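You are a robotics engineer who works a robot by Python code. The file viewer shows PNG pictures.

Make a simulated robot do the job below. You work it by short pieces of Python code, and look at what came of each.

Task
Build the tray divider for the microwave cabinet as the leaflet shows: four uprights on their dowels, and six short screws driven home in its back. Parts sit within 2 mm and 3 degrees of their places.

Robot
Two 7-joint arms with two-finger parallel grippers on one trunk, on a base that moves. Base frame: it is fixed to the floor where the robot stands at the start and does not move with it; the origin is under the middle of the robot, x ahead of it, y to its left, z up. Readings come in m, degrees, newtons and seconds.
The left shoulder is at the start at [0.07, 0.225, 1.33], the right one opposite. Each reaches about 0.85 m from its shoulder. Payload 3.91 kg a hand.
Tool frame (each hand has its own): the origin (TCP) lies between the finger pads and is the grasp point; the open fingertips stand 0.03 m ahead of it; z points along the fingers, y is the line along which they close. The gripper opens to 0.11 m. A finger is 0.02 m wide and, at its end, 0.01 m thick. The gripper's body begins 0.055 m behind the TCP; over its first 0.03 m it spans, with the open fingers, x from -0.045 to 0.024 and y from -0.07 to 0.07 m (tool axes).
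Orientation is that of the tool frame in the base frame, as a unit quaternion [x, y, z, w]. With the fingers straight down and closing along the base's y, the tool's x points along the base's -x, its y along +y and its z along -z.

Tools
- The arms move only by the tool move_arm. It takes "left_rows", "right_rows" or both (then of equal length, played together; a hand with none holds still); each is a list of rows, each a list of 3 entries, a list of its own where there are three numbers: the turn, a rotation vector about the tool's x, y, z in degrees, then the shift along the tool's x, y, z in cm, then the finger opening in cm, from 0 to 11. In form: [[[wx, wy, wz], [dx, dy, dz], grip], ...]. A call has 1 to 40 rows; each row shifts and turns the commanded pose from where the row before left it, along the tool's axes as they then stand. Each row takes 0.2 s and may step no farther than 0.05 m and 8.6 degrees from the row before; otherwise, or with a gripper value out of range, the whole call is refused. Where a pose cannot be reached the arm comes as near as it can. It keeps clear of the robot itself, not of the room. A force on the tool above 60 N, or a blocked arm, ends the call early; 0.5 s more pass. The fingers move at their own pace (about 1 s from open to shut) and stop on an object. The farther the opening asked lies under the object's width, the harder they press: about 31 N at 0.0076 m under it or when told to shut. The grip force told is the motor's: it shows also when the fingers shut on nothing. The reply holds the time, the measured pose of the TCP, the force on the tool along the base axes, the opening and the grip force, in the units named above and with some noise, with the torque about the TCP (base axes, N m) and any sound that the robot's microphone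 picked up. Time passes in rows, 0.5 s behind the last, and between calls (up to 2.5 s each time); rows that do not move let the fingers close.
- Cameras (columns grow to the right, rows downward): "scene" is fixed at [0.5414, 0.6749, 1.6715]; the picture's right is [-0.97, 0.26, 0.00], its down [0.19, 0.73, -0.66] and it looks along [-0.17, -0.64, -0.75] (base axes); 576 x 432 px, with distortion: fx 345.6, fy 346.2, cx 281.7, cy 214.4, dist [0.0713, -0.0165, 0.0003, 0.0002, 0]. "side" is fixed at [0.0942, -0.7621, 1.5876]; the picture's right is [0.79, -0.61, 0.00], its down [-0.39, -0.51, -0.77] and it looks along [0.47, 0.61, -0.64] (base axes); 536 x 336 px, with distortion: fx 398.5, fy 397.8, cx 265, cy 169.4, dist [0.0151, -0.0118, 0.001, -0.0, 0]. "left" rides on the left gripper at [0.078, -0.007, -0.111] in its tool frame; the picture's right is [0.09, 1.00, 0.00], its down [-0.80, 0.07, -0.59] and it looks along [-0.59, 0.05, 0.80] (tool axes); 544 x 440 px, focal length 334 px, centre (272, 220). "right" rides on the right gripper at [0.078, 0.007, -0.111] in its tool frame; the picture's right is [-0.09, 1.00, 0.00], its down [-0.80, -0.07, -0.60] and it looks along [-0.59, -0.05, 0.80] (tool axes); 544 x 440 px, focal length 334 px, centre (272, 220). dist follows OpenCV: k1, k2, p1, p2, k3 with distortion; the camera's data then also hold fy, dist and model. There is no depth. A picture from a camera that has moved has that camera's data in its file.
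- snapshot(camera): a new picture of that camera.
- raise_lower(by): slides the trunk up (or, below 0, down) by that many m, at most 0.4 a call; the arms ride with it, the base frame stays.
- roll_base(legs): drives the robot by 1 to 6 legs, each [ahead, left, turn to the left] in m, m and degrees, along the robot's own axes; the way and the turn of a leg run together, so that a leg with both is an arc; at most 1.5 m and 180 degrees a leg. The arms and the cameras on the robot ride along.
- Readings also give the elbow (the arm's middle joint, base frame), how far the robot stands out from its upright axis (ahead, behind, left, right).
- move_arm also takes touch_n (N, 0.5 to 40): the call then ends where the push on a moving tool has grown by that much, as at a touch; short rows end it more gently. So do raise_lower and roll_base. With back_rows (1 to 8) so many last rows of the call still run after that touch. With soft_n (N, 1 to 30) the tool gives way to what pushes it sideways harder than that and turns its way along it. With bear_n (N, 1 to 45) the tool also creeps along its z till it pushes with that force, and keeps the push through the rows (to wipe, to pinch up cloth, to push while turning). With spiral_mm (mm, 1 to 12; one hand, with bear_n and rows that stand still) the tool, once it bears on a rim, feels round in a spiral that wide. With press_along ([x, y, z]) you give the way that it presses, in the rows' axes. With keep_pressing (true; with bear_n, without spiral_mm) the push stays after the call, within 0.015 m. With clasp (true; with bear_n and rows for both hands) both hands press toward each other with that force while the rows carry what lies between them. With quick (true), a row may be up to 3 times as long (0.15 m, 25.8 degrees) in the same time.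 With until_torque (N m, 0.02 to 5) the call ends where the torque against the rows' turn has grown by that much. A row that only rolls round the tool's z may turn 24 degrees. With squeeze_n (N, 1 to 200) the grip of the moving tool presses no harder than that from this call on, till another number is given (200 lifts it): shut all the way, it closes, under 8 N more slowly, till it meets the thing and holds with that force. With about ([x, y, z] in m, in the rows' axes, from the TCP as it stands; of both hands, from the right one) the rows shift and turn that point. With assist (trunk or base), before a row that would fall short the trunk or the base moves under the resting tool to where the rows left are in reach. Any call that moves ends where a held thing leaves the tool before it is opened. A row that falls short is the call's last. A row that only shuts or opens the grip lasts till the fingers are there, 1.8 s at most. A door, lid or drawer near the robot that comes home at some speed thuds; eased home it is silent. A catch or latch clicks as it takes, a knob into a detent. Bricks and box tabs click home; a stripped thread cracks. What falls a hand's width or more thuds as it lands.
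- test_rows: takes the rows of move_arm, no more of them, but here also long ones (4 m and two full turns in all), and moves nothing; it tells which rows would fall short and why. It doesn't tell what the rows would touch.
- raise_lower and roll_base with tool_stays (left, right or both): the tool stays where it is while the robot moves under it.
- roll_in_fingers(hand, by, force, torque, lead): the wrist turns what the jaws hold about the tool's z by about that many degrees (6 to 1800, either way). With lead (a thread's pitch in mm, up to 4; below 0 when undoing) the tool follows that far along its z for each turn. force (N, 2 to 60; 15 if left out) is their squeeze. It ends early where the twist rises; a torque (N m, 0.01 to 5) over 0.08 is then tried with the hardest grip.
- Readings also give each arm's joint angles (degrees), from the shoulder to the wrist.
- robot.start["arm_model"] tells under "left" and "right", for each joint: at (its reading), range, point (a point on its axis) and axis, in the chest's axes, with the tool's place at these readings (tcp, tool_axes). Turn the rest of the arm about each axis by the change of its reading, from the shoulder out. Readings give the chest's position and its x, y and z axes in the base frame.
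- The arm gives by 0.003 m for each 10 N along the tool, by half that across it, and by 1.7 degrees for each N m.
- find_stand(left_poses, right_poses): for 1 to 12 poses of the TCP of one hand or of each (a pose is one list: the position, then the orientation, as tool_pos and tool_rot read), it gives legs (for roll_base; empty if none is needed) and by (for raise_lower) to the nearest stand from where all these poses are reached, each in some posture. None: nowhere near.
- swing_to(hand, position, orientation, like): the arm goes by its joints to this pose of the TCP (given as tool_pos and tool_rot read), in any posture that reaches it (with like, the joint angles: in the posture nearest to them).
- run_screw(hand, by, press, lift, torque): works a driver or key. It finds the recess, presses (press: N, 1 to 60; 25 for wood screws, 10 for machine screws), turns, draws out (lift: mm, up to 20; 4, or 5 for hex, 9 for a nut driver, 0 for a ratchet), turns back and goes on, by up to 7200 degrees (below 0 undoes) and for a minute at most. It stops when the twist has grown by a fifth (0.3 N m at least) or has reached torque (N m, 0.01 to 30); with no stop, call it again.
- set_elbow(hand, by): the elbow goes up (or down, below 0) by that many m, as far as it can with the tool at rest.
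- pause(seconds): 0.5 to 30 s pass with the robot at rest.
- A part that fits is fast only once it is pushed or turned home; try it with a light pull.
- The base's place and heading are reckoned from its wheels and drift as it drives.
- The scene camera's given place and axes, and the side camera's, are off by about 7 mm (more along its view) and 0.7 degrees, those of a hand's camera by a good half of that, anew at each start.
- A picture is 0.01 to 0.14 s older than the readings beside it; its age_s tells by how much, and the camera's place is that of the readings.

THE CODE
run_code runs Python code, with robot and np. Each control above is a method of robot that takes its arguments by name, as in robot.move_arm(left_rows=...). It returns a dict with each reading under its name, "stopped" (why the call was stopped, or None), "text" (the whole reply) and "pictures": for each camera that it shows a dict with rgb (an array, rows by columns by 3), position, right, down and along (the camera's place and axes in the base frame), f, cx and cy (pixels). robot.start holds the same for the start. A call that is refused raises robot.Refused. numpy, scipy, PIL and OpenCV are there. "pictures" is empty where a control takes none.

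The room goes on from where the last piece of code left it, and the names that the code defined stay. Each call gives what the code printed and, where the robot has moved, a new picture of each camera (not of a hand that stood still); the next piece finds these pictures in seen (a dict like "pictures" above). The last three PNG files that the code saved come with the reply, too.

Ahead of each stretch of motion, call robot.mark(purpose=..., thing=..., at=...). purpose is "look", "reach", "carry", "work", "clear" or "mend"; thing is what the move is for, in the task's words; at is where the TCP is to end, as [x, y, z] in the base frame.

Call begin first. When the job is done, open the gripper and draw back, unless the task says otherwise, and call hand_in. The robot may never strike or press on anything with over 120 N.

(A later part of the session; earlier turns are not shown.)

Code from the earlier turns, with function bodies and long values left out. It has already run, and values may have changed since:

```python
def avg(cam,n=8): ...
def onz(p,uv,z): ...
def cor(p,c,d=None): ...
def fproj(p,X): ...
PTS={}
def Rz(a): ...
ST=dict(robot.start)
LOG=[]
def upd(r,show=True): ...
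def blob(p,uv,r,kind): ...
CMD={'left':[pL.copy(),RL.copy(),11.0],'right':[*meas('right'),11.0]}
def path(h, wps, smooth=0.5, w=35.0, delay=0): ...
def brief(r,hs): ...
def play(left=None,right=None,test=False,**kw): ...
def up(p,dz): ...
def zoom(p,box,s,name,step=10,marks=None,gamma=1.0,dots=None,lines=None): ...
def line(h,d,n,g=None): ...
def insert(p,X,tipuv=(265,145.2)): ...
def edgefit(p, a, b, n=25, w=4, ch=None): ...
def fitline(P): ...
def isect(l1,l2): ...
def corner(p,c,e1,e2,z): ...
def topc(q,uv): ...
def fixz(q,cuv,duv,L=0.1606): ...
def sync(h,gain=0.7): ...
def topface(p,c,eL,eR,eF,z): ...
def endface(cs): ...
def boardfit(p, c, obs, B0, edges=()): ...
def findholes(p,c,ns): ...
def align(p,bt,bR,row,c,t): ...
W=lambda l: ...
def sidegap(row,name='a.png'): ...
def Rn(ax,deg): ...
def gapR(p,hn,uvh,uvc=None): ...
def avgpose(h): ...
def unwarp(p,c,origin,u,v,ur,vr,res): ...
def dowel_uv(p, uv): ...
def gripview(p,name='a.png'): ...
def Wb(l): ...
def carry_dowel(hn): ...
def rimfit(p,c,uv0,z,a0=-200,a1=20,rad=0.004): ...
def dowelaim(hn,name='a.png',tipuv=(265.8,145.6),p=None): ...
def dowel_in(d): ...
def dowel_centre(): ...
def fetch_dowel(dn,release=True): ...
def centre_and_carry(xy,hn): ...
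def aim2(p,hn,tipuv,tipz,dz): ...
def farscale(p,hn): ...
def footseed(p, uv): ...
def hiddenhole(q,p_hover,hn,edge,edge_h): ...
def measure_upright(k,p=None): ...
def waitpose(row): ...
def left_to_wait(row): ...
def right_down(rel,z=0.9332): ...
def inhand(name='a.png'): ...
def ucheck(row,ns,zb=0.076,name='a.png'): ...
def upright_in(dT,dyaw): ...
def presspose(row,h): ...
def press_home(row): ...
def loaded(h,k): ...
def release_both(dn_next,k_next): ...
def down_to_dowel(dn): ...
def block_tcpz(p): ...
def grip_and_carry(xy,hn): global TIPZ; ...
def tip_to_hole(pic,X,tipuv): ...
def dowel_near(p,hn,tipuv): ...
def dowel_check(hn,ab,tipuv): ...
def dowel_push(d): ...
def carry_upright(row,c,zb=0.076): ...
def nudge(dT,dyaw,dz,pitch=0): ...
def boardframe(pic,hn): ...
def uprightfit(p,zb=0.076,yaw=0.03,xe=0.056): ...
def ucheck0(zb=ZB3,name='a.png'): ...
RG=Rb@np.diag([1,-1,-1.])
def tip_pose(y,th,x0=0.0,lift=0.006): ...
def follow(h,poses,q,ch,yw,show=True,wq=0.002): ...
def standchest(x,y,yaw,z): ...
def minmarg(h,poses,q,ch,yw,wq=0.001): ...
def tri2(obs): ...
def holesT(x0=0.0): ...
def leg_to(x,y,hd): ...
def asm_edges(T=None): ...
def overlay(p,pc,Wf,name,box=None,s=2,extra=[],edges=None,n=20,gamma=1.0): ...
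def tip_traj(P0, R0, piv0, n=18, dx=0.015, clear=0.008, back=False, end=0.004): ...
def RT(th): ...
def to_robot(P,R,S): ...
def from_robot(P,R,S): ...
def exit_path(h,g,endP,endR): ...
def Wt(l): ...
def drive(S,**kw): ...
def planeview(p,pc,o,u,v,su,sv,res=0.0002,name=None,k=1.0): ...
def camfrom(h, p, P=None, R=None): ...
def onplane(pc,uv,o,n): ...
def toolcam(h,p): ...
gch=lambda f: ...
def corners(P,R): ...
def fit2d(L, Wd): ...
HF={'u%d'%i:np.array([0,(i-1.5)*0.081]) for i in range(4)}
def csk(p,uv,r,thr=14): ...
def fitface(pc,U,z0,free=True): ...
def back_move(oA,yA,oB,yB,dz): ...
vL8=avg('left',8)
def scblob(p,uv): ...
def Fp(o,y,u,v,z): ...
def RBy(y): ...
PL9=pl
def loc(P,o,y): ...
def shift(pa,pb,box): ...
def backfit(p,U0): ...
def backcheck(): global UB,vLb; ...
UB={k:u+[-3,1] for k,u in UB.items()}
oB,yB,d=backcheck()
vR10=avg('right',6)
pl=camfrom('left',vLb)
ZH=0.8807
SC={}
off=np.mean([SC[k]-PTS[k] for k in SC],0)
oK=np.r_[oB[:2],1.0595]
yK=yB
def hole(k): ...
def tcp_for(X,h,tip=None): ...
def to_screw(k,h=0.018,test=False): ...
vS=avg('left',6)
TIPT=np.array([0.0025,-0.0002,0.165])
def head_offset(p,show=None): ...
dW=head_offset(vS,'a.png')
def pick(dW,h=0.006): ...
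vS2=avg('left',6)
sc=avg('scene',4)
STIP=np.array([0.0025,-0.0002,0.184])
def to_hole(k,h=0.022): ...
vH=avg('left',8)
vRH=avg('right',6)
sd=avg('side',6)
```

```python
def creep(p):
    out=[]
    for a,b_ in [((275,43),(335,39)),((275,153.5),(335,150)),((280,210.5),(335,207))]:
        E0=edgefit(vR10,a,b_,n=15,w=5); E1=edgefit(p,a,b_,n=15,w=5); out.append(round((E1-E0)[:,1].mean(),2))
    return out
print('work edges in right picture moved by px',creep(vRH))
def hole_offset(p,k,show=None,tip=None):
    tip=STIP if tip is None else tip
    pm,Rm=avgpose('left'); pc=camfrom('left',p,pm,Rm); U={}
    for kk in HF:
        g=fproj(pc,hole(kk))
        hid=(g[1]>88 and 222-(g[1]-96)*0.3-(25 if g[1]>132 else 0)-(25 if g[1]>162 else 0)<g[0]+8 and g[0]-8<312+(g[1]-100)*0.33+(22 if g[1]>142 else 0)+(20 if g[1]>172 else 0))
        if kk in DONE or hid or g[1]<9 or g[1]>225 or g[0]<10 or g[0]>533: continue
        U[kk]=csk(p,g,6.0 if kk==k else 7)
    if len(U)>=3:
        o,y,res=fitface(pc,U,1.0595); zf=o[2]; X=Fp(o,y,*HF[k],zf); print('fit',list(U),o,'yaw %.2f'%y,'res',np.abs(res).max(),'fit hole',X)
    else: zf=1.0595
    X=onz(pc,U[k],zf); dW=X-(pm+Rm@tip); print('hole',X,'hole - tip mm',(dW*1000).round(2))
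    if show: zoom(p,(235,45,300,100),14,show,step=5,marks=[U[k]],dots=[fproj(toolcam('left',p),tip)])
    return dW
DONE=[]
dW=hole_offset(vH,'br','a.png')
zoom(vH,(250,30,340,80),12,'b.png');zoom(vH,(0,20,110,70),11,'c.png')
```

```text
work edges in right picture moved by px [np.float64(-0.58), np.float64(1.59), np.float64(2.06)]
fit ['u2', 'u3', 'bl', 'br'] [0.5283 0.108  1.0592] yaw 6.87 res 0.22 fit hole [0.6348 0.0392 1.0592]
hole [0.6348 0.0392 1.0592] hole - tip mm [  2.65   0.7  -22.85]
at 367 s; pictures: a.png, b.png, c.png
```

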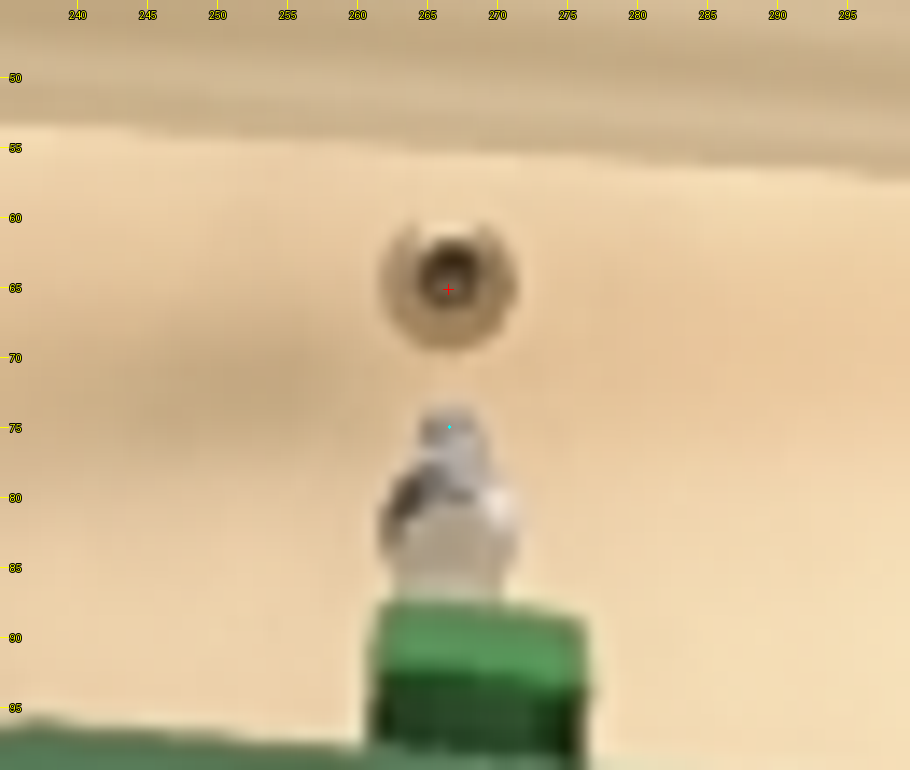

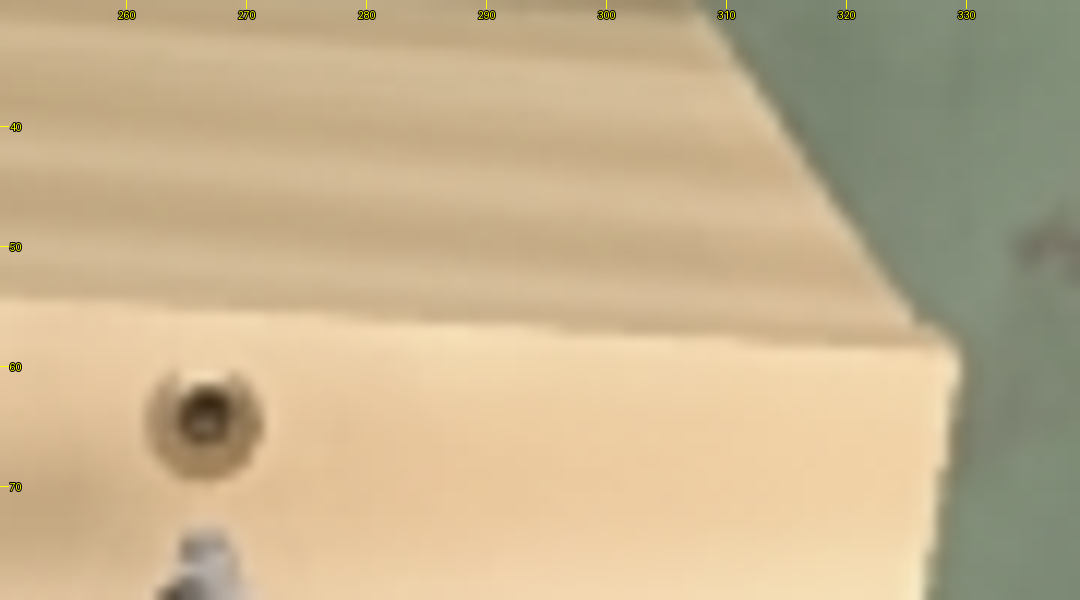

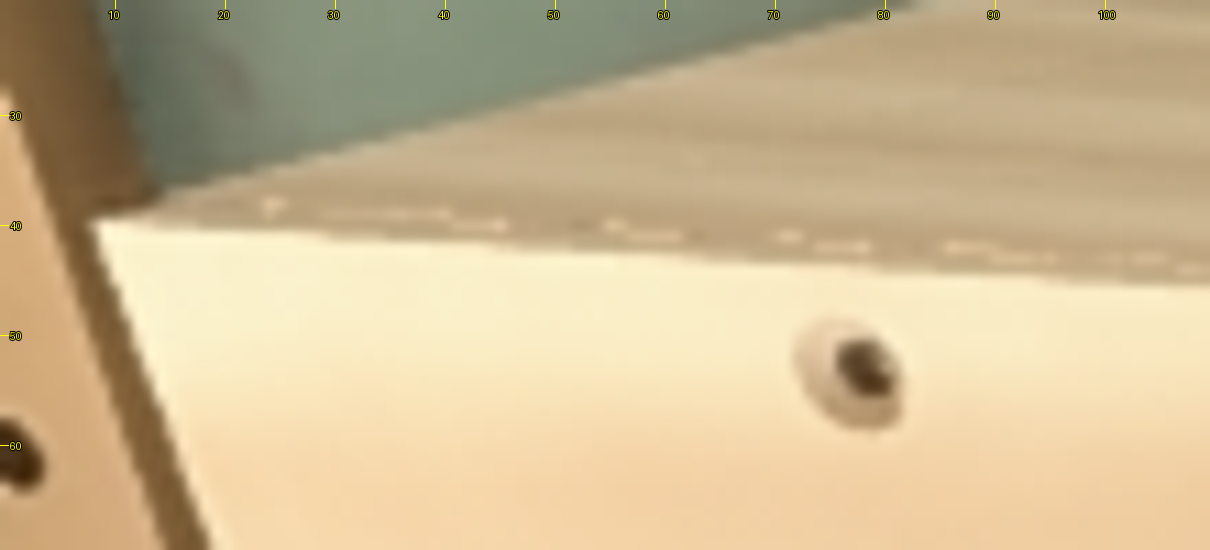

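```python
def sidecheck(p,pc,o,y):
    Q=Rz(y)
    for sgn in (-1,1):
        A=fproj(pc,Fp(o,y,0.105,sgn*0.135,o[2]-0.02)); B=fproj(pc,Fp(o,y,0.105,sgn*0.135,o[2]-0.19))
        E=edgefit(p,A,B,n=25,w=3,ch=lambda f:f[...,0]); X=onplane(pc,E,Fp(o,y,0.105,0,0),Q[:,0]); v=(X-o)@Q[:,1]; z=X[:,2]-o[2]
        co=np.polyfit(z,v,1); print('side',sgn,'v at top %.2f mm, slope %.2f deg'%(np.polyval(co,-0.009)*1000,np.degrees(co[0])))
    A=fproj(pc,Fp(o,y,0.07,-0.135,o[2])); B=fproj(pc,Fp(o,y,0.1,-0.135,o[2])); E=edgefit(p,A,B,n=15,w=3); print('back right edge',loc(onz(pc,E,o[2]),o,y).mean(0)*1000)
    A=fproj(pc,Fp(o,y,0.0,0.135,o[2])); B=fproj(pc,Fp(o,y,0.1,0.135,o[2])); E=edgefit(p,A,B,n=15,w=3); print('back left edge',loc(onz(pc,E,o[2]),o,y).mean(0)*1000)
    for v0 in(-0.11,0.11):
        A=fproj(pc,Fp(o,y,0.105,v0-0.015,o[2])); B=fproj(pc,Fp(o,y,0.105,v0+0.015,o[2])); E=edgefit(p,A,B,n=15,w=2,ch=lambda f:f[...,1]); print('back far edge',loc(onz(pc,E,o[2]),o,y).mean(0)*1000)
pm,Rm=avgpose('left'); pc=camfrom('left',vH,pm,Rm)
U={k:csk(vH,fproj(pc,hole(k)),7) for k in ('u2','u3','bl','br')}; U['br']=np.array([266.5,64.6])
o,y,res=fitface(pc,U,1.0595); print(res); sidecheck(vH,pc,o,y)
print('earlier picture'); o2,y2,res=fitface(PL9,UB,1.0595); sidecheck(vLb,PL9,o2,y2)
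```

```text
[[ 0.11  0.11]
 [-0.13  0.1 ]
 [-0.05 -0.22]
 [ 0.07  0.01]]
side -1 v at top -133.32 mm, slope -0.21 deg
side 1 v at top 137.88 mm, slope 0.28 deg
back right edge [  85.2683 -135.0932]
back left edge [ 52.9026 135.157 ]
back far edge [ 104.9344 -109.9853]
back far edge [105.222  109.9258]
earlier picture
side -1 v at top -137.43 mm, slope -0.68 deg
side 1 v at top 136.74 mm, slope -0.52 deg
back right edge [  85.2413 -135.134 ]
back left edge [ 52.8794 134.9766]
back far edge [ 105.4152 -109.896 ]
back far edge [105.1976 109.9723]
at 367 s; pictures: none, as the robot has not moved
```

```python
vH2=avg('left',24)
np.set_printoptions(linewidth=200)
print(np.arange(261,273)); print(vH2['f32'][58:71,261:273,0].round().astype(int))
zoom(vH2,(258,56,276,74),50,'a.png',step=2,gamma=0.6)
vRH=avg('right',10); zoom(vRH,(235,0,345,265),4,'b.png',gamma=0.6)
# work pose relative to the back from the right camera: tops of the second upright and its joint with the base
t8=toolcam('right',vRH)
for a,b_ in [((275,155),(335,151.5)),((280,212),(335,209))]:
    E=edgefit(vRH,a,b_,n=15,w=4); print('upright top edge',onz(t8,E,-0.0473).mean(0)*1000)
E=edgefit(vRH,(275,42.5),(335,38.5),n=15,w=4); print('joint',onz(t8,E,0.0827).mean(0)*1000)
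```

```text
[261 262 263 264 265 266 267 268 269 270 271 272]
[[234 234 234 233 236 235 236 236 236 235 235 235]
 [232 234 234 234 235 235 235 235 237 235 233 234]
 [232 233 233 226 233 234 234 233 232 235 235 234]
 [231 232 215 200 232 235 234 221 193 214 234 234]
 [230 219 182 188 195 134 120 143 169 176 222 235]
 [227 197 169 163 116  70  57  76 134 148 196 232]
 [223 181 163 147  89  80  82  78 119 144 175 231]
 [221 179 160 143  95 111 113  94 140 144 158 229]
 [219 188 162 160 126  99 106 114 148 150 177 228]
 [217 198 162 161 157 146 151 156 151 157 215 230]
 [217 215 190 166 161 157 158 159 156 179 226 228]
 [213 216 214 190 166 163 162 169 193 223 228 225]
 [211 211 215 215 209 211 207 222 224 226 223 221]]
upright top edge [ 44.2675  13.4531 -47.3   ]
upright top edge [ 29.9601  13.5791 -47.3   ]
joint [44.5337 23.6524 82.7   ]
at 367 s; pictures: a.png, b.png
```

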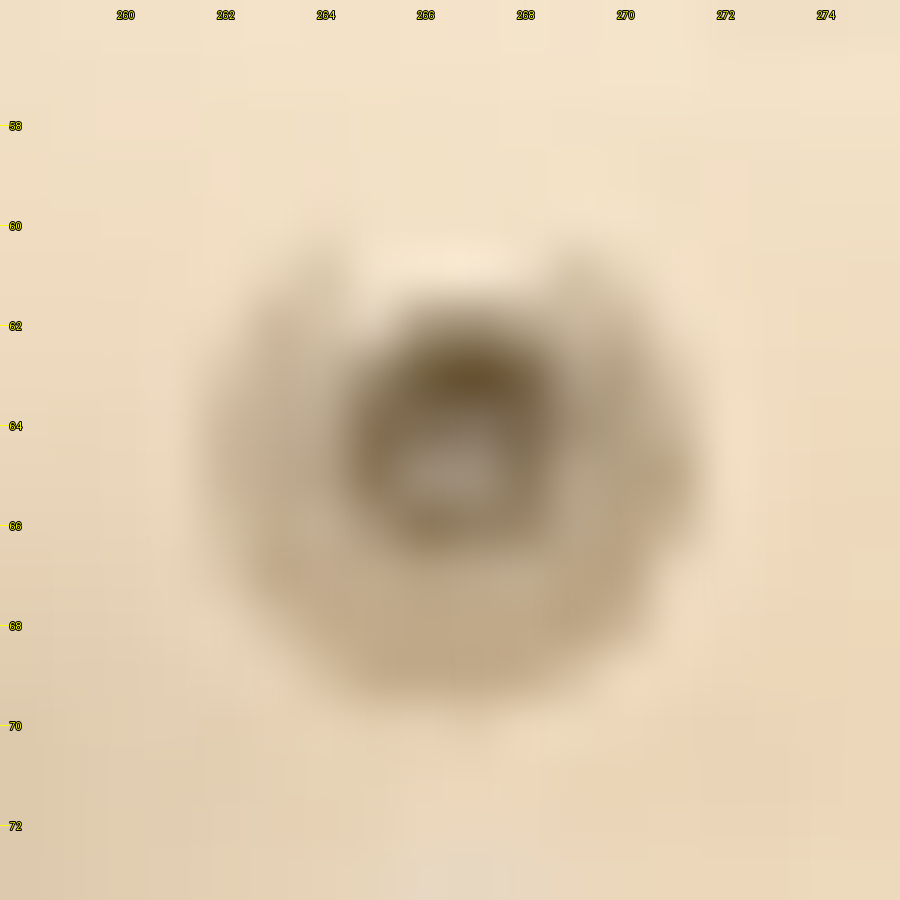

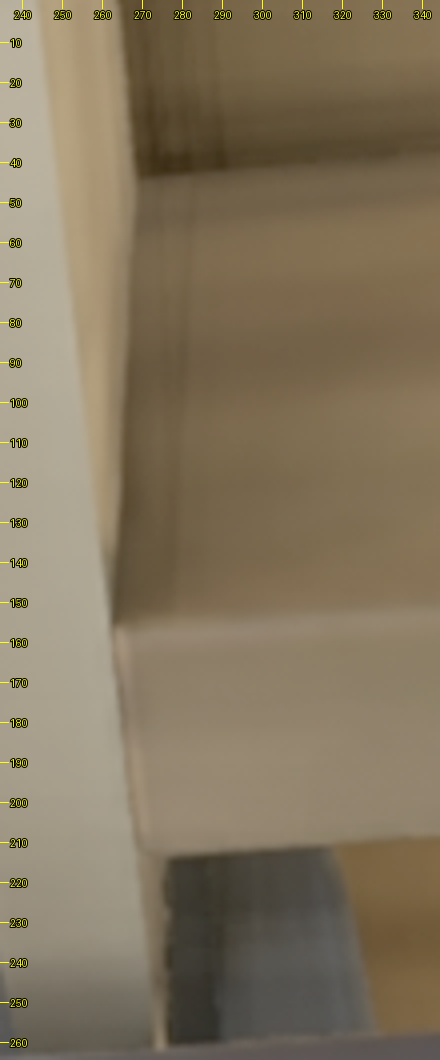

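```python
dW=dW+[0.0004,0,0]
vH_prev,pc_prev=vH,pc
r=play(left=line('left',dW+[0,0,0.005],3))
vH=avg('left',8)
def aim_by_fit(p,k,keys,tip=None,show='a.png'):
    tip=STIP if tip is None else tip
    pm,Rm=avgpose('left'); pc=camfrom('left',p,pm,Rm)
    U={kk:csk(p,fproj(pc,hole(kk)),7) for kk in keys}; o,y,res=fitface(pc,U,1.0595); X=Fp(o,y,*HF[k],o[2]); dW=X-(pm+Rm@tip)
    print('hole - tip mm',(dW*1000).round(2),'res',np.abs(res).max(),'yaw %.2f'%y); zoom(p,(235,45,300,100),14,show,step=5,marks=[fproj(pc,X)],dots=[fproj(toolcam('left',p),np.r_[tip[:2],tip[2]-dW[2]])]); return dW
dW=aim_by_fit(vH,'br',['u2','u3','bl'])
```

```text
t=367.7 stopped=None
 left pos [0.6311 0.0397 1.2486] err(mm) [-2.2  1.5  0.9] rot err [-0.01  0.11 -0.18] F [-0.1, -0.5, -3.8] M [-0.01, 0.04, 0.0] w 0.0420 gf 31.1 q [ 123.   -4. -119.   71.  -71.   41.  -11.]
  > left joints allow a turn about the tool's z of: [190.0, -190.0]
hole - tip mm [-0.11 -0.4  -6.31] res 0.12 yaw 6.86
at 368 s; pictures: scene, left, side, a.png
```

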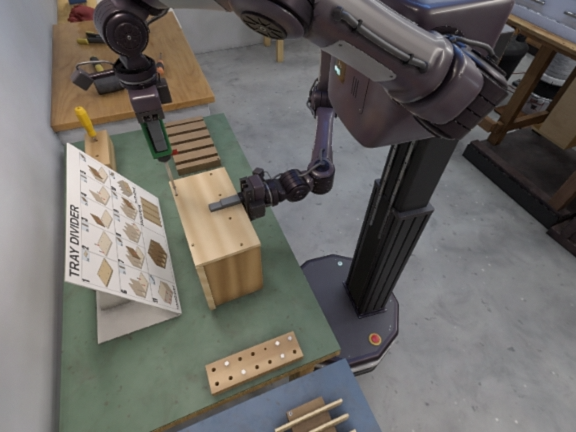

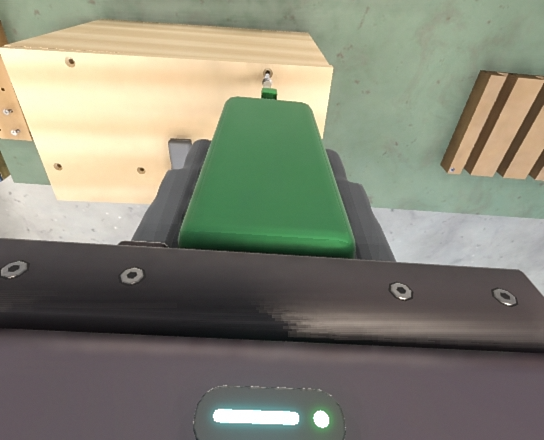

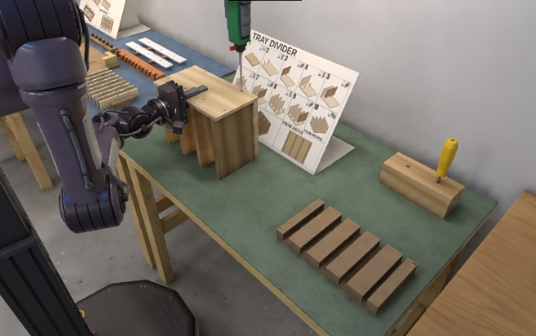

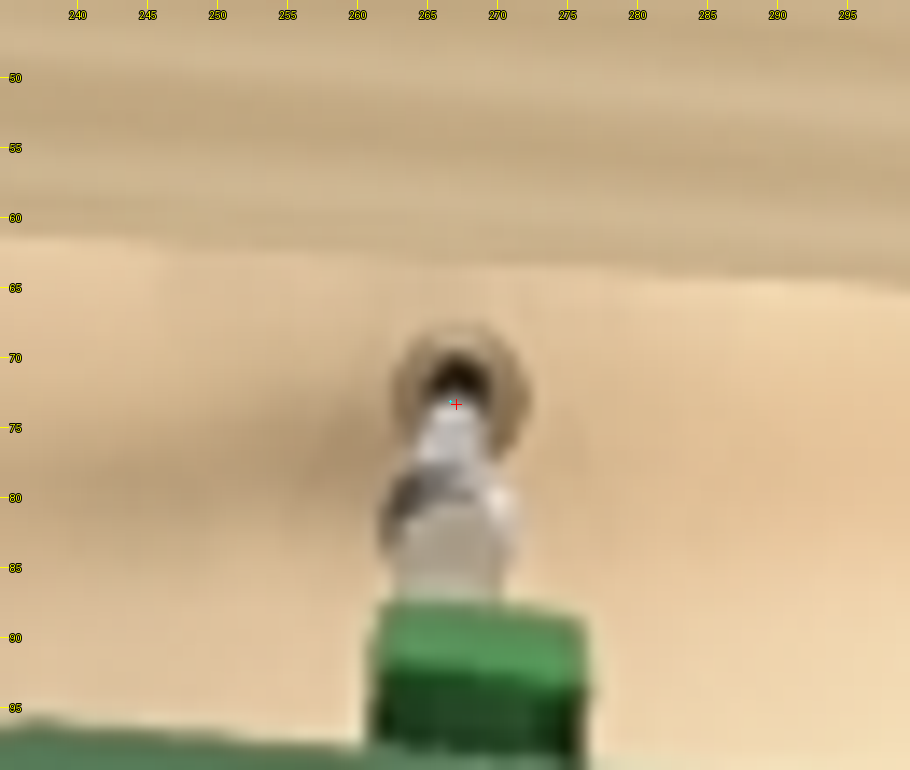

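```python
robot.mark(purpose='work',thing='screw',at=tcp_for(hole('br'),0).tolist())
r=upd(robot.run_screw(hand='left',by=7200,press=25,lift=15),False); brief(r,['left','right'])
vH=avg('left',8); sd=avg('side',6); zoom(vH,(235,45,300,100),14,'a.png',step=5); zoom(sd,(195,30,275,120),10,'c.png')
print('creep',creep(avg('right',4)))
```

```text
t=417.7 stopped=it turns freely and follows no thread
 left pos [0.6338 0.0374 1.2386] err(mm) [ 0.5 -0.8 -9.1] rot err [-0.01  0.11 -0.06] F [-0.7, -0.4, -3.3] M [-0.01, 0.02, -0.04] w 0.0420 gf 31.0 q [ 121.   -4. -119.   70.  -72.   39.  -12.]
 right pos [0.5338 0.1051 1.0539] err(mm) [ 0.4 -1.  -0.4] rot err [0. 0. 0.] F [-1.8, -0.9, 11.3] M [-0.11, 0.31, -0.08] w 0.0090 gf 31.1 q [ -5.  11. -67.  97.  60.   3. -86.]
  > turned: 0.0
  > stopped: it turns freely and follows no thread
creep [np.float64(0.02), np.float64(1.45), np.float64(1.17)]
at 418 s; pictures: scene, left, side, a.png, c.png
```

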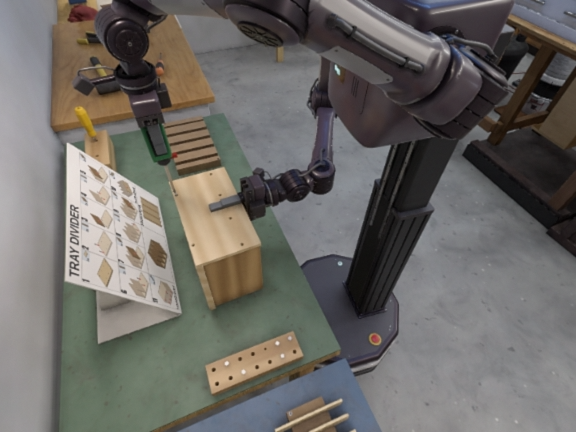

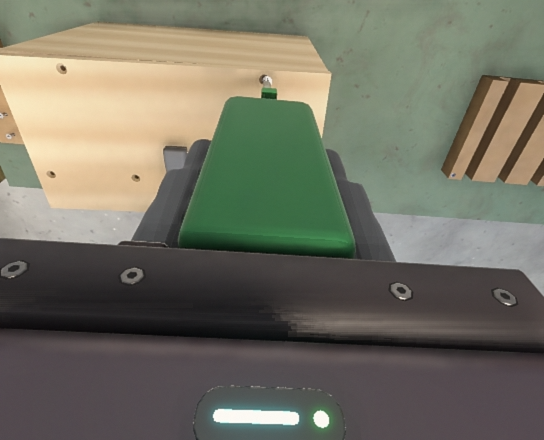

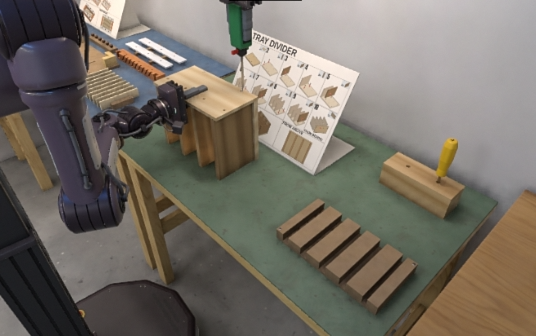

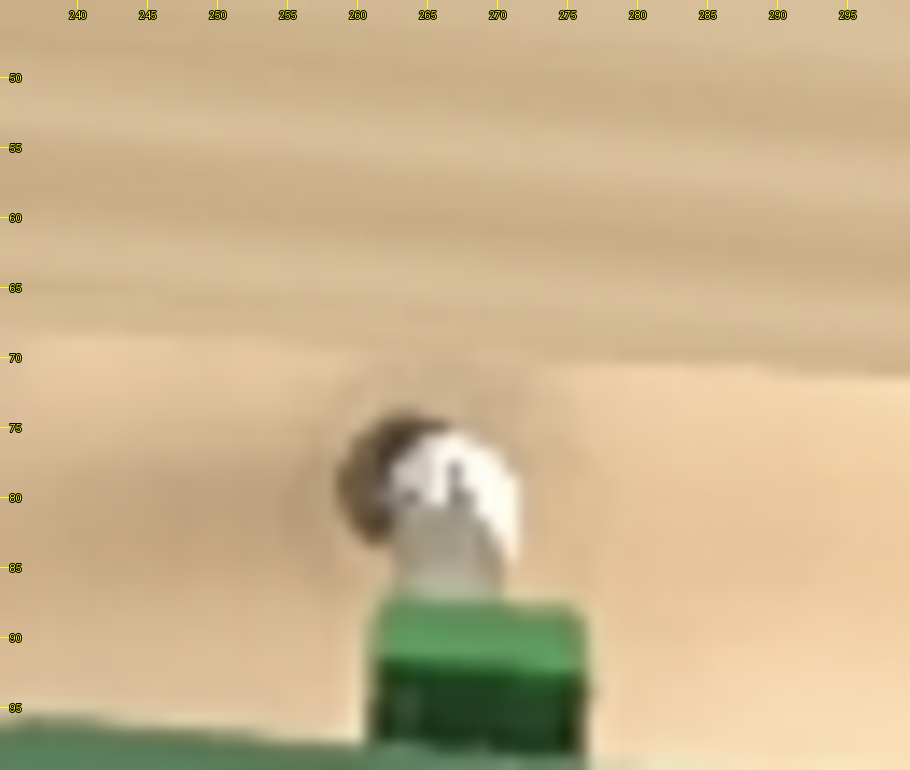

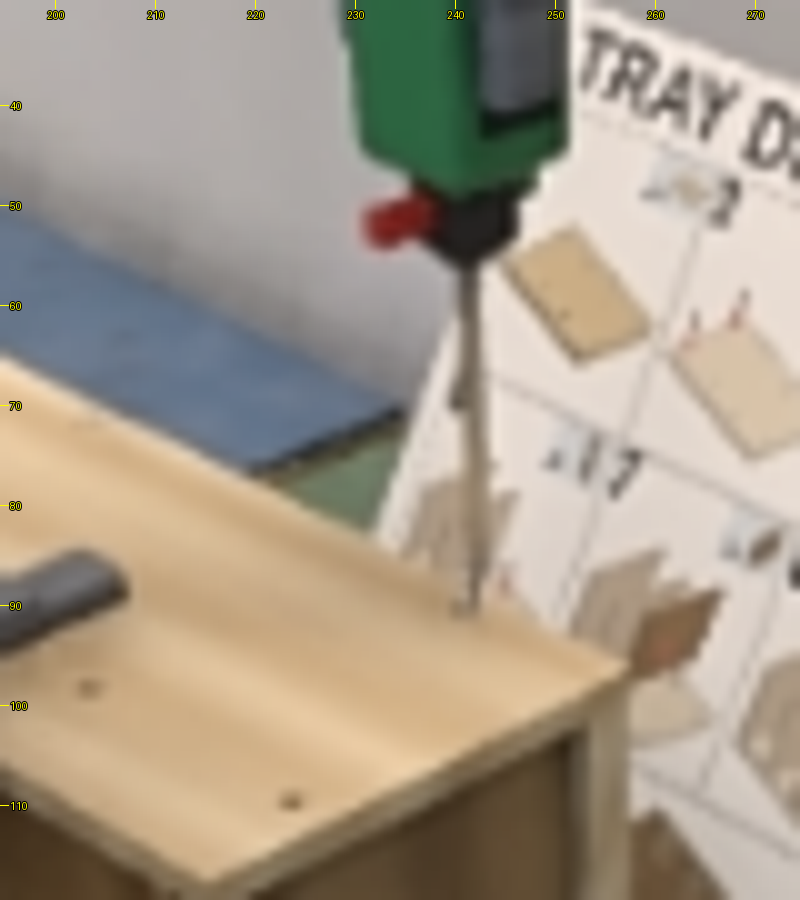

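```python
print(LOG[-1]['text'][-300:])
# finger centre on the back, from the picture in which the finger lay straight under the camera
P8=np.array([0.5632,0.1108,1.2681]); pc8=cor(vL8,'left')
U8={'u3':csk(vL8,(125,103),6.5),'u2':csk(vL8,(214.5,111),6.5),'u0':csk(vL8,(387,126.5),6.5)}
o_,y_,res=fitface(pc8,U8,1.068)
for a,b_ in [((251.5,77),(251,93)),((276,78),(276.3,87))]:
    E=edgefit(vL8,a,b_,n=8,w=3); print('finger edge in back frame',loc(onz(pc8,E,o_[2]+0.010),o_,y_).mean(0)*1000)
E=edgefit(vL8,(255,73.5),(273,75),n=8,w=3); print('finger end',loc(onz(pc8,E,o_[2]+0.007),o_,y_).mean(0)*1000)
vRH=avg('right',10); t8=toolcam('right',vRH)
E=edgefit(vRH,(275,42.5),(335,38.5),n=15,w=4); print('joint',onz(t8,E,0.0827).mean(0)*1000)
pm,Rm=avgpose('left'); pc=camfrom('left',vH,pm,Rm)
U={k:csk(vH,fproj(pc,hole(k)),7) for k in ('u2','u3','bl')}; o,y,res=fitface(pc,U,1.0595); X=Fp(o,y,*HF['br'],o[2]); print('hole',X,fproj(pc,X),'bit tip',pm+Rm@TIPT)
for hh in (0.006,0.009,0.012): print(hh,'head - hole',(onz(pc,(266.9,80.2),o[2]+hh)-X)*1000)
sidecheck(vH,pc,o,y)
zoom(vH,(252,66,282,94),32,'a.png',step=2,marks=[fproj(pc,X)]); sc=avg('scene',16); zoom(sc,(160,165,200,205),22,'b.png'); sd=avg('side',16); zoom(sd,(228,75,262,110),26,'c.png')
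```

```text
ft (down, up): [-0.895, 0.045]
robot x, y, heading: [0.1049, 0.0816, -0.4]
stands out: [0.632, 0.265, 0.285, 0.328]
chest position: [0.1106, 0.0765, 1.4011]
chest axes: [[1.0, -0.0058, -0.0024], [0.0058, 1.0, 0.0005], [0.0024, -0.0005, 1.0]]
turned: 0.0
stopped: it turns freely and follows no thread
finger edge in back frame [28.8361  8.3912]
finger edge in back frame [ 32.8044 -12.7314]
finger end [37.5728 -2.0916]
joint [44.2966 23.6664 82.7   ]
hole [0.6342 0.0404 1.0583] [263.7073  79.7766] bit tip [0.6372 0.0385 1.0731]
0.006 head - hole [ 1.602  -2.4225  6.    ]
0.009 head - hole [ 2.3352 -2.324   9.    ]
0.012 head - hole [ 3.0685 -2.2255 12.    ]
side -1 v at top -134.08 mm, slope -0.21 deg
side 1 v at top 141.02 mm, slope 0.26 deg
back right edge [  85.278  -135.1714]
back left edge [ 53.066  135.1784]
back far edge [ 105.3499 -109.9667]
back far edge [105.2315 109.9161]
at 418 s; pictures: a.png, b.png, c.png
```

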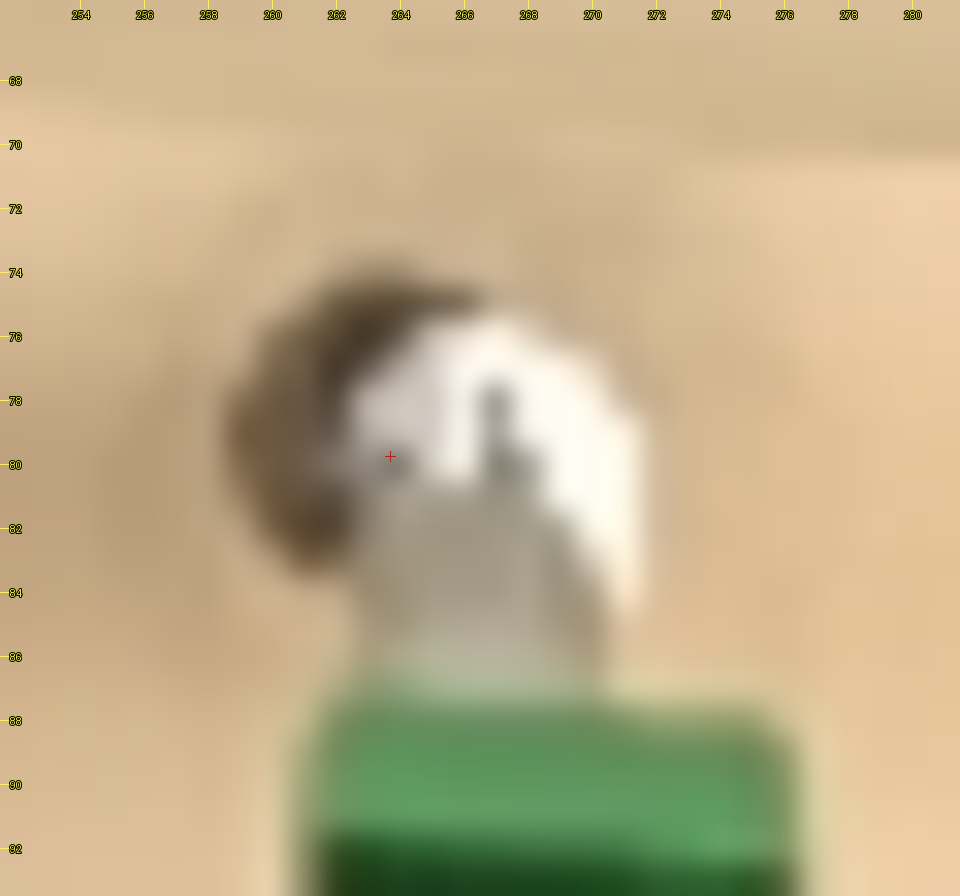

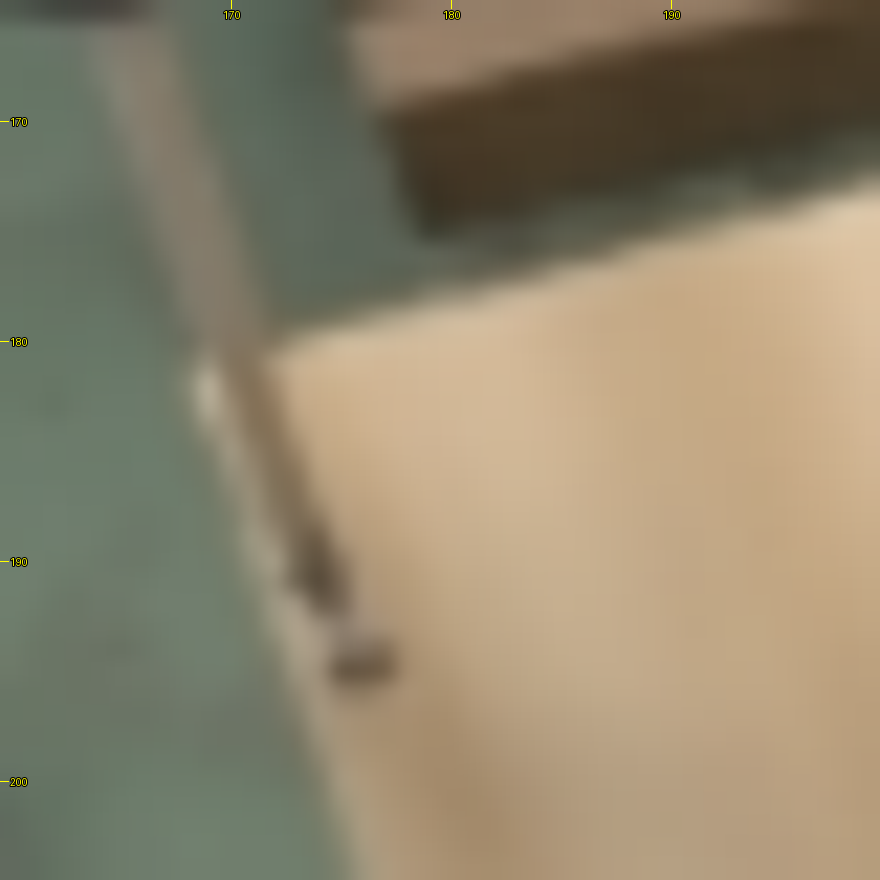

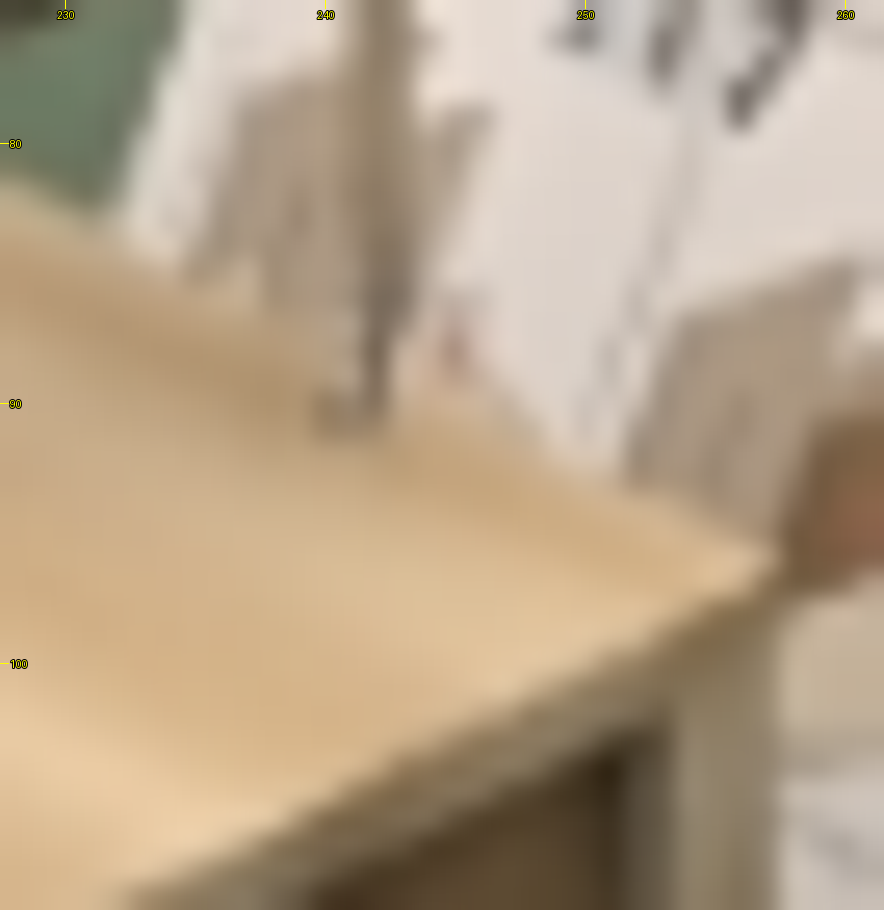

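```python
CMD['left'][:2]=avgpose('left'); p0=CMD['left'][0]
robot.mark(purpose='mend',thing='screw',at=tcp_for(hole('br'),0.005).tolist())
a=p0+[-0.0011,-0.0005,-0.003]
r=play(left=[(a,CMD['left'][1],0.0)]+[(up(a,-z),CMD['left'][1],0.0) for z in (0.002,0.004,0.0055,0.007,0.0085,0.01)],touch_n=2.5)
def bitaim(k,keys,show='a.png'):
    global vH
    vH=avg('left',8); pm,Rm=avgpose('left'); pc=camfrom('left',vH,pm,Rm)
    U={kk:csk(vH,fproj(pc,hole(kk)),7) for kk in keys}; o,y,res=fitface(pc,U,1.0595); X=Fp(o,y,*HF[k],o[2]); dW=X-(pm+Rm@TIPT)
    print('hole - bit tip mm',(dW*1000).round(2),'res',np.abs(res).max(),'yaw %.2f'%y); zoom(vH,(250,64,284,98),26,show,step=2,marks=[fproj(pc,X)],dots=[fproj(toolcam('left',vH),np.r_[TIPT[:2],TIPT[2]-dW[2]])]); return dW
dW=bitaim('br',['u2','u3','bl'])
```

```text
t=418.7 stopped=stopped in row 2 (left hand): the force on the tool changed by as much as was asked; the commanded pose now lies on the row's line, as far along as the tool got
 left pos [0.6349 0.0372 1.2356] err(mm) [ 0.9 -0.2 10.5] rot err [ 0.16 -0.09 -0.  ] F [0.5, 0.8, -2.9] M [0.08, 0.04, 0.03] w 0.0420 gf 31.1 q [ 121.   -4. -119.   70.  -72.   39.  -12.]
  > left joints allow a turn about the tool's z of: [190.0, -190.0]
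  > stopped in row 2 (left hand): the force on the tool changed by as much as was asked; the commanded pose now lies on the row's line, as far along as the tool got
hole - bit tip mm [ -3.5    2.19 -13.45] res 0.05 yaw 7.15
at 419 s; pictures: scene, side, a.png
```

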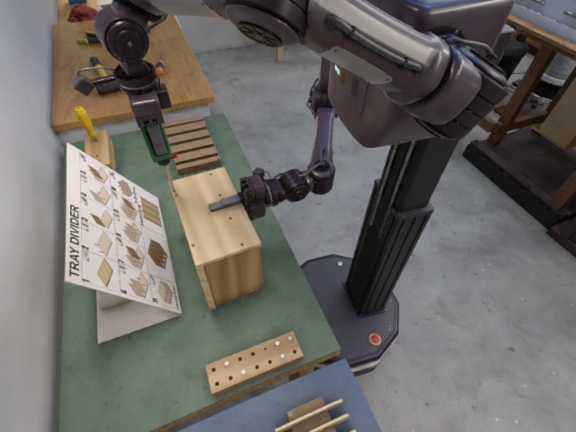

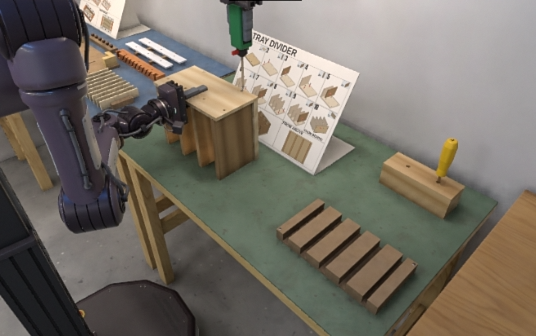

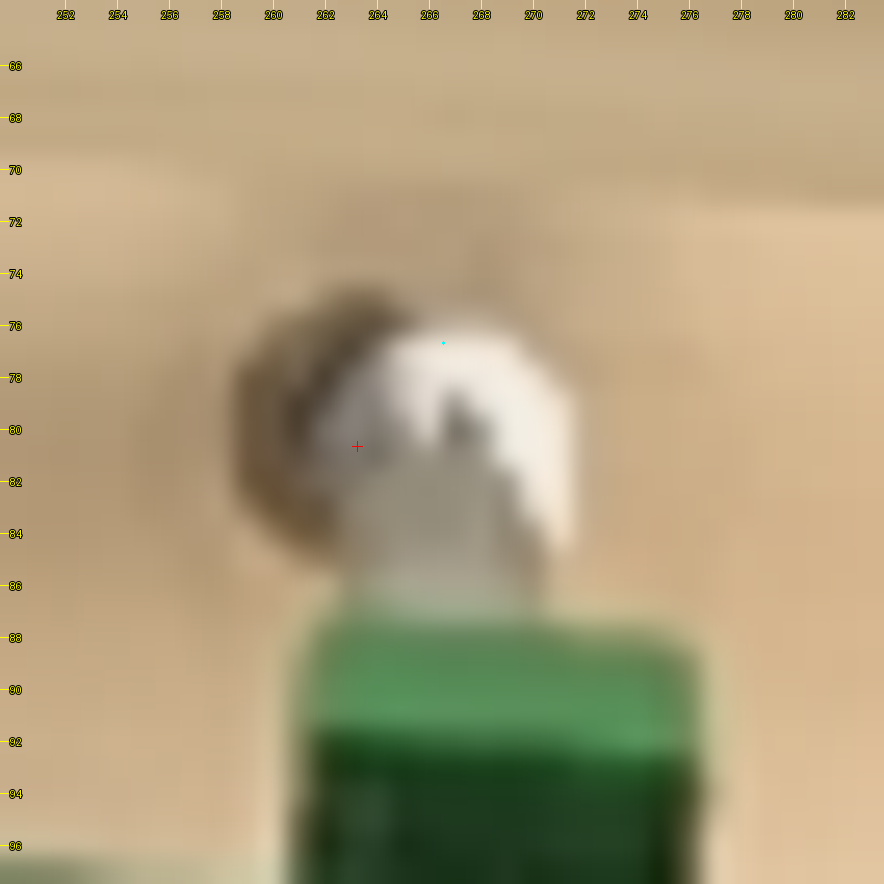

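```python
p0,R0,_=CMD['left']
ps=[(p0,R0,0.0)]*3+[(p0+np.r_[dW[:2],0]*f,R0,0.0) for f in (0.2,0.4,0.6,0.8,1.0,1.0,1.0,1.0)]
r=play(left=ps,bear_n=4)
dW=bitaim('br',['u2','u3','bl']); sd=avg('side',12); zoom(sd,(228,75,262,110),26,'c.png')
```

```text
t=421.1 stopped=None
 left pos [0.6302 0.039  1.2343] err(mm) [-1.2 -0.4 -1.3] rot err [-0.34 -0.13  0.11] F [1.6, -0.9, -0.3] M [0.0, -0.2, 0.0] w 0.0420 gf 30.8 q [ 121.   -3. -118.   72.  -71.   38.  -10.]
  > left joints allow a turn about the tool's z of: [190.0, -190.0]
hole - bit tip mm [ -0.35   0.59 -11.88] res 0.04 yaw 7.17
at 421 s; pictures: scene, left, side, a.png, c.png
```

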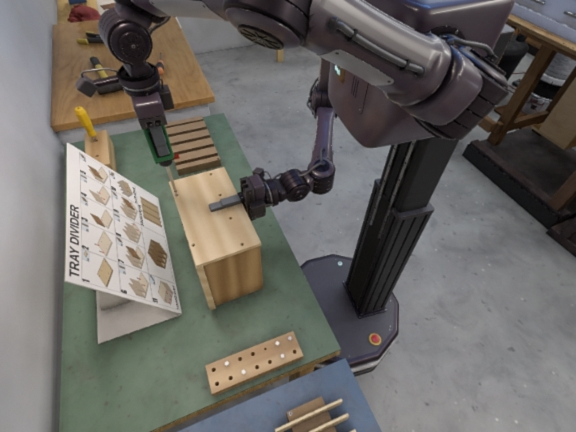

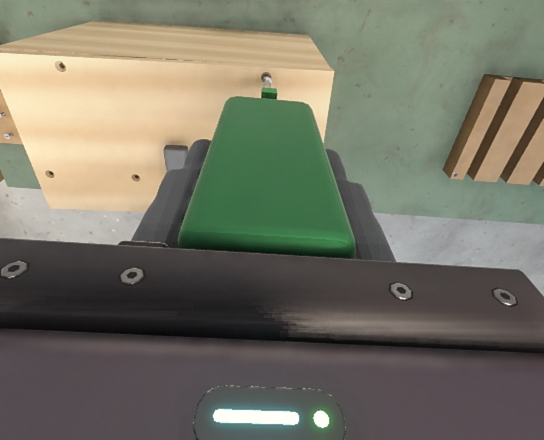

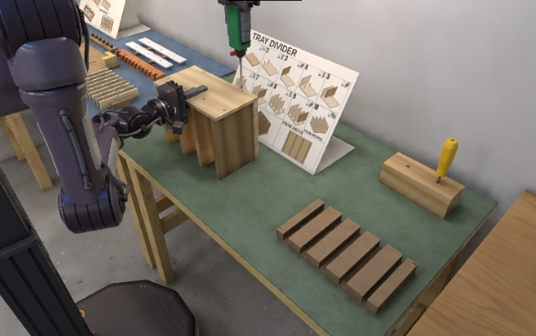

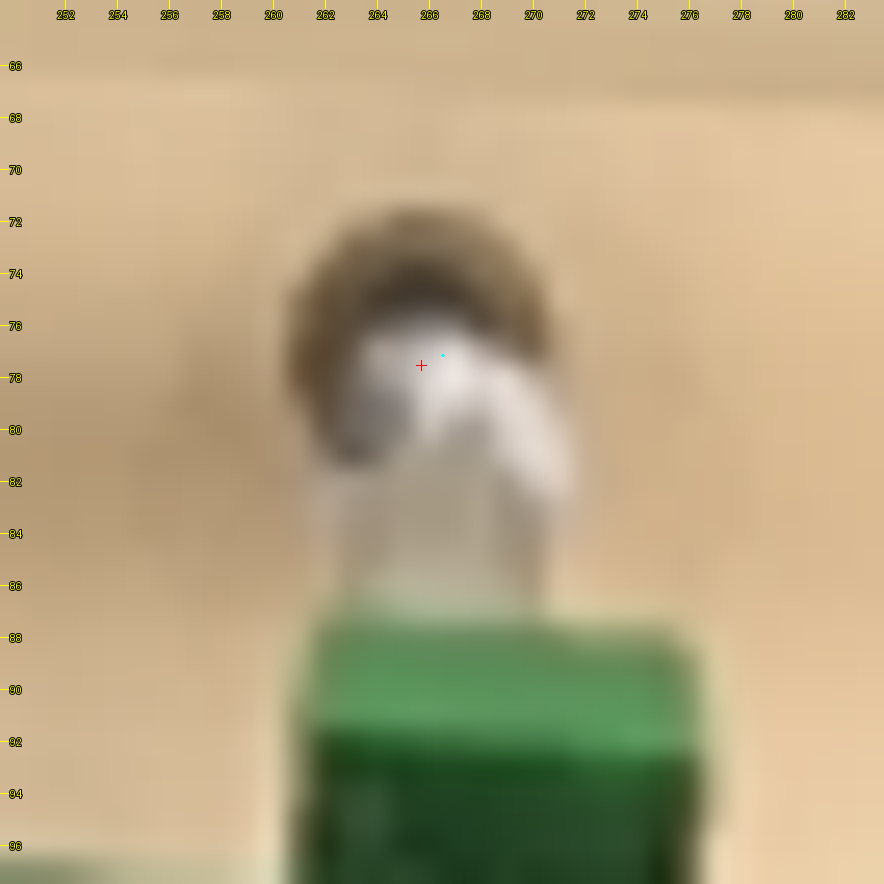

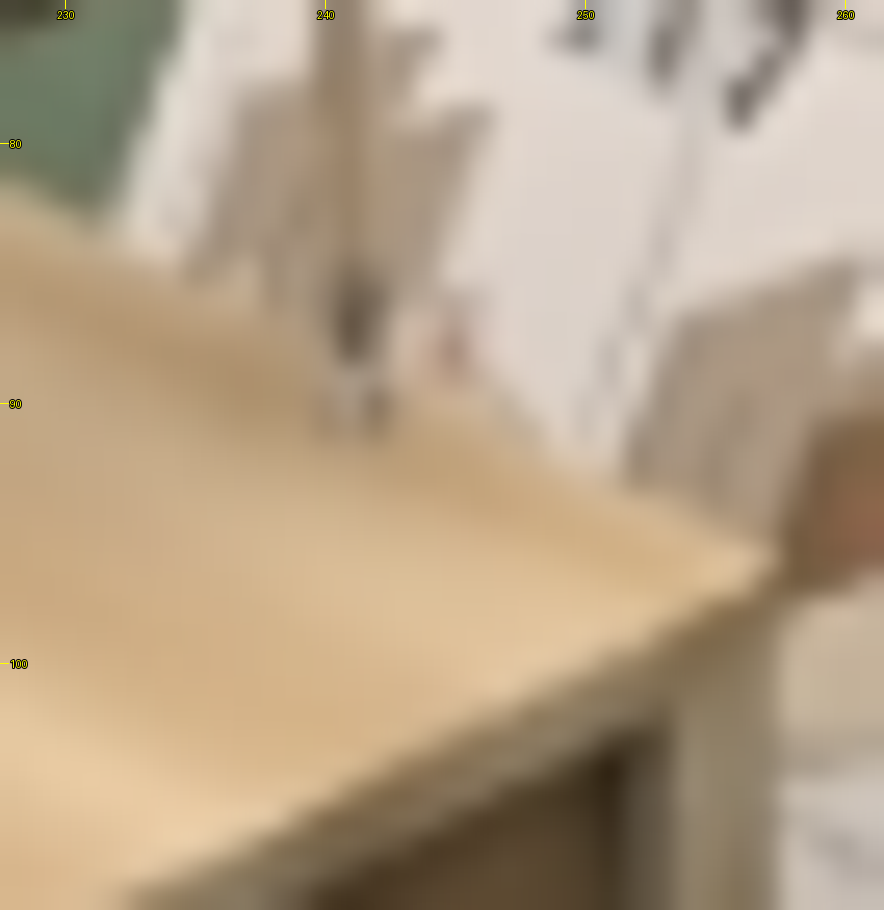

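```python
p0,R0,_=CMD['left']
robot.mark(purpose='work',thing='screw',at=tcp_for(hole('br'),0).tolist())
r=play(left=[(p0,R0,0.0)]*6,bear_n=18); print(r.get('left_mean force'))
dW=bitaim('br',['u2','u3','bl']); sd=avg('side',12); zoom(sd,(228,75,262,110),26,'c.png')
```

```text
t=422.6 stopped=None
 left pos [0.6321 0.0381 1.2348] err(mm) [ 1.9 -0.9  0.5] rot err [ 0.15 -0.68  0.34] F [1.5, 0.3, 8.8] M [0.4, -0.15, 0.03] w 0.0420 gf 31.0 q [ 121.   -3. -118.   72.  -71.   37.  -10.]
  > left joints allow a turn about the tool's z of: [190.0, -190.0]
[0.07, -0.18, 13.24]
hole - bit tip mm [-3.06  2.68 -7.75] res 0.58 yaw 6.90
at 424 s; pictures: scene, left, side, a.png, c.png
```

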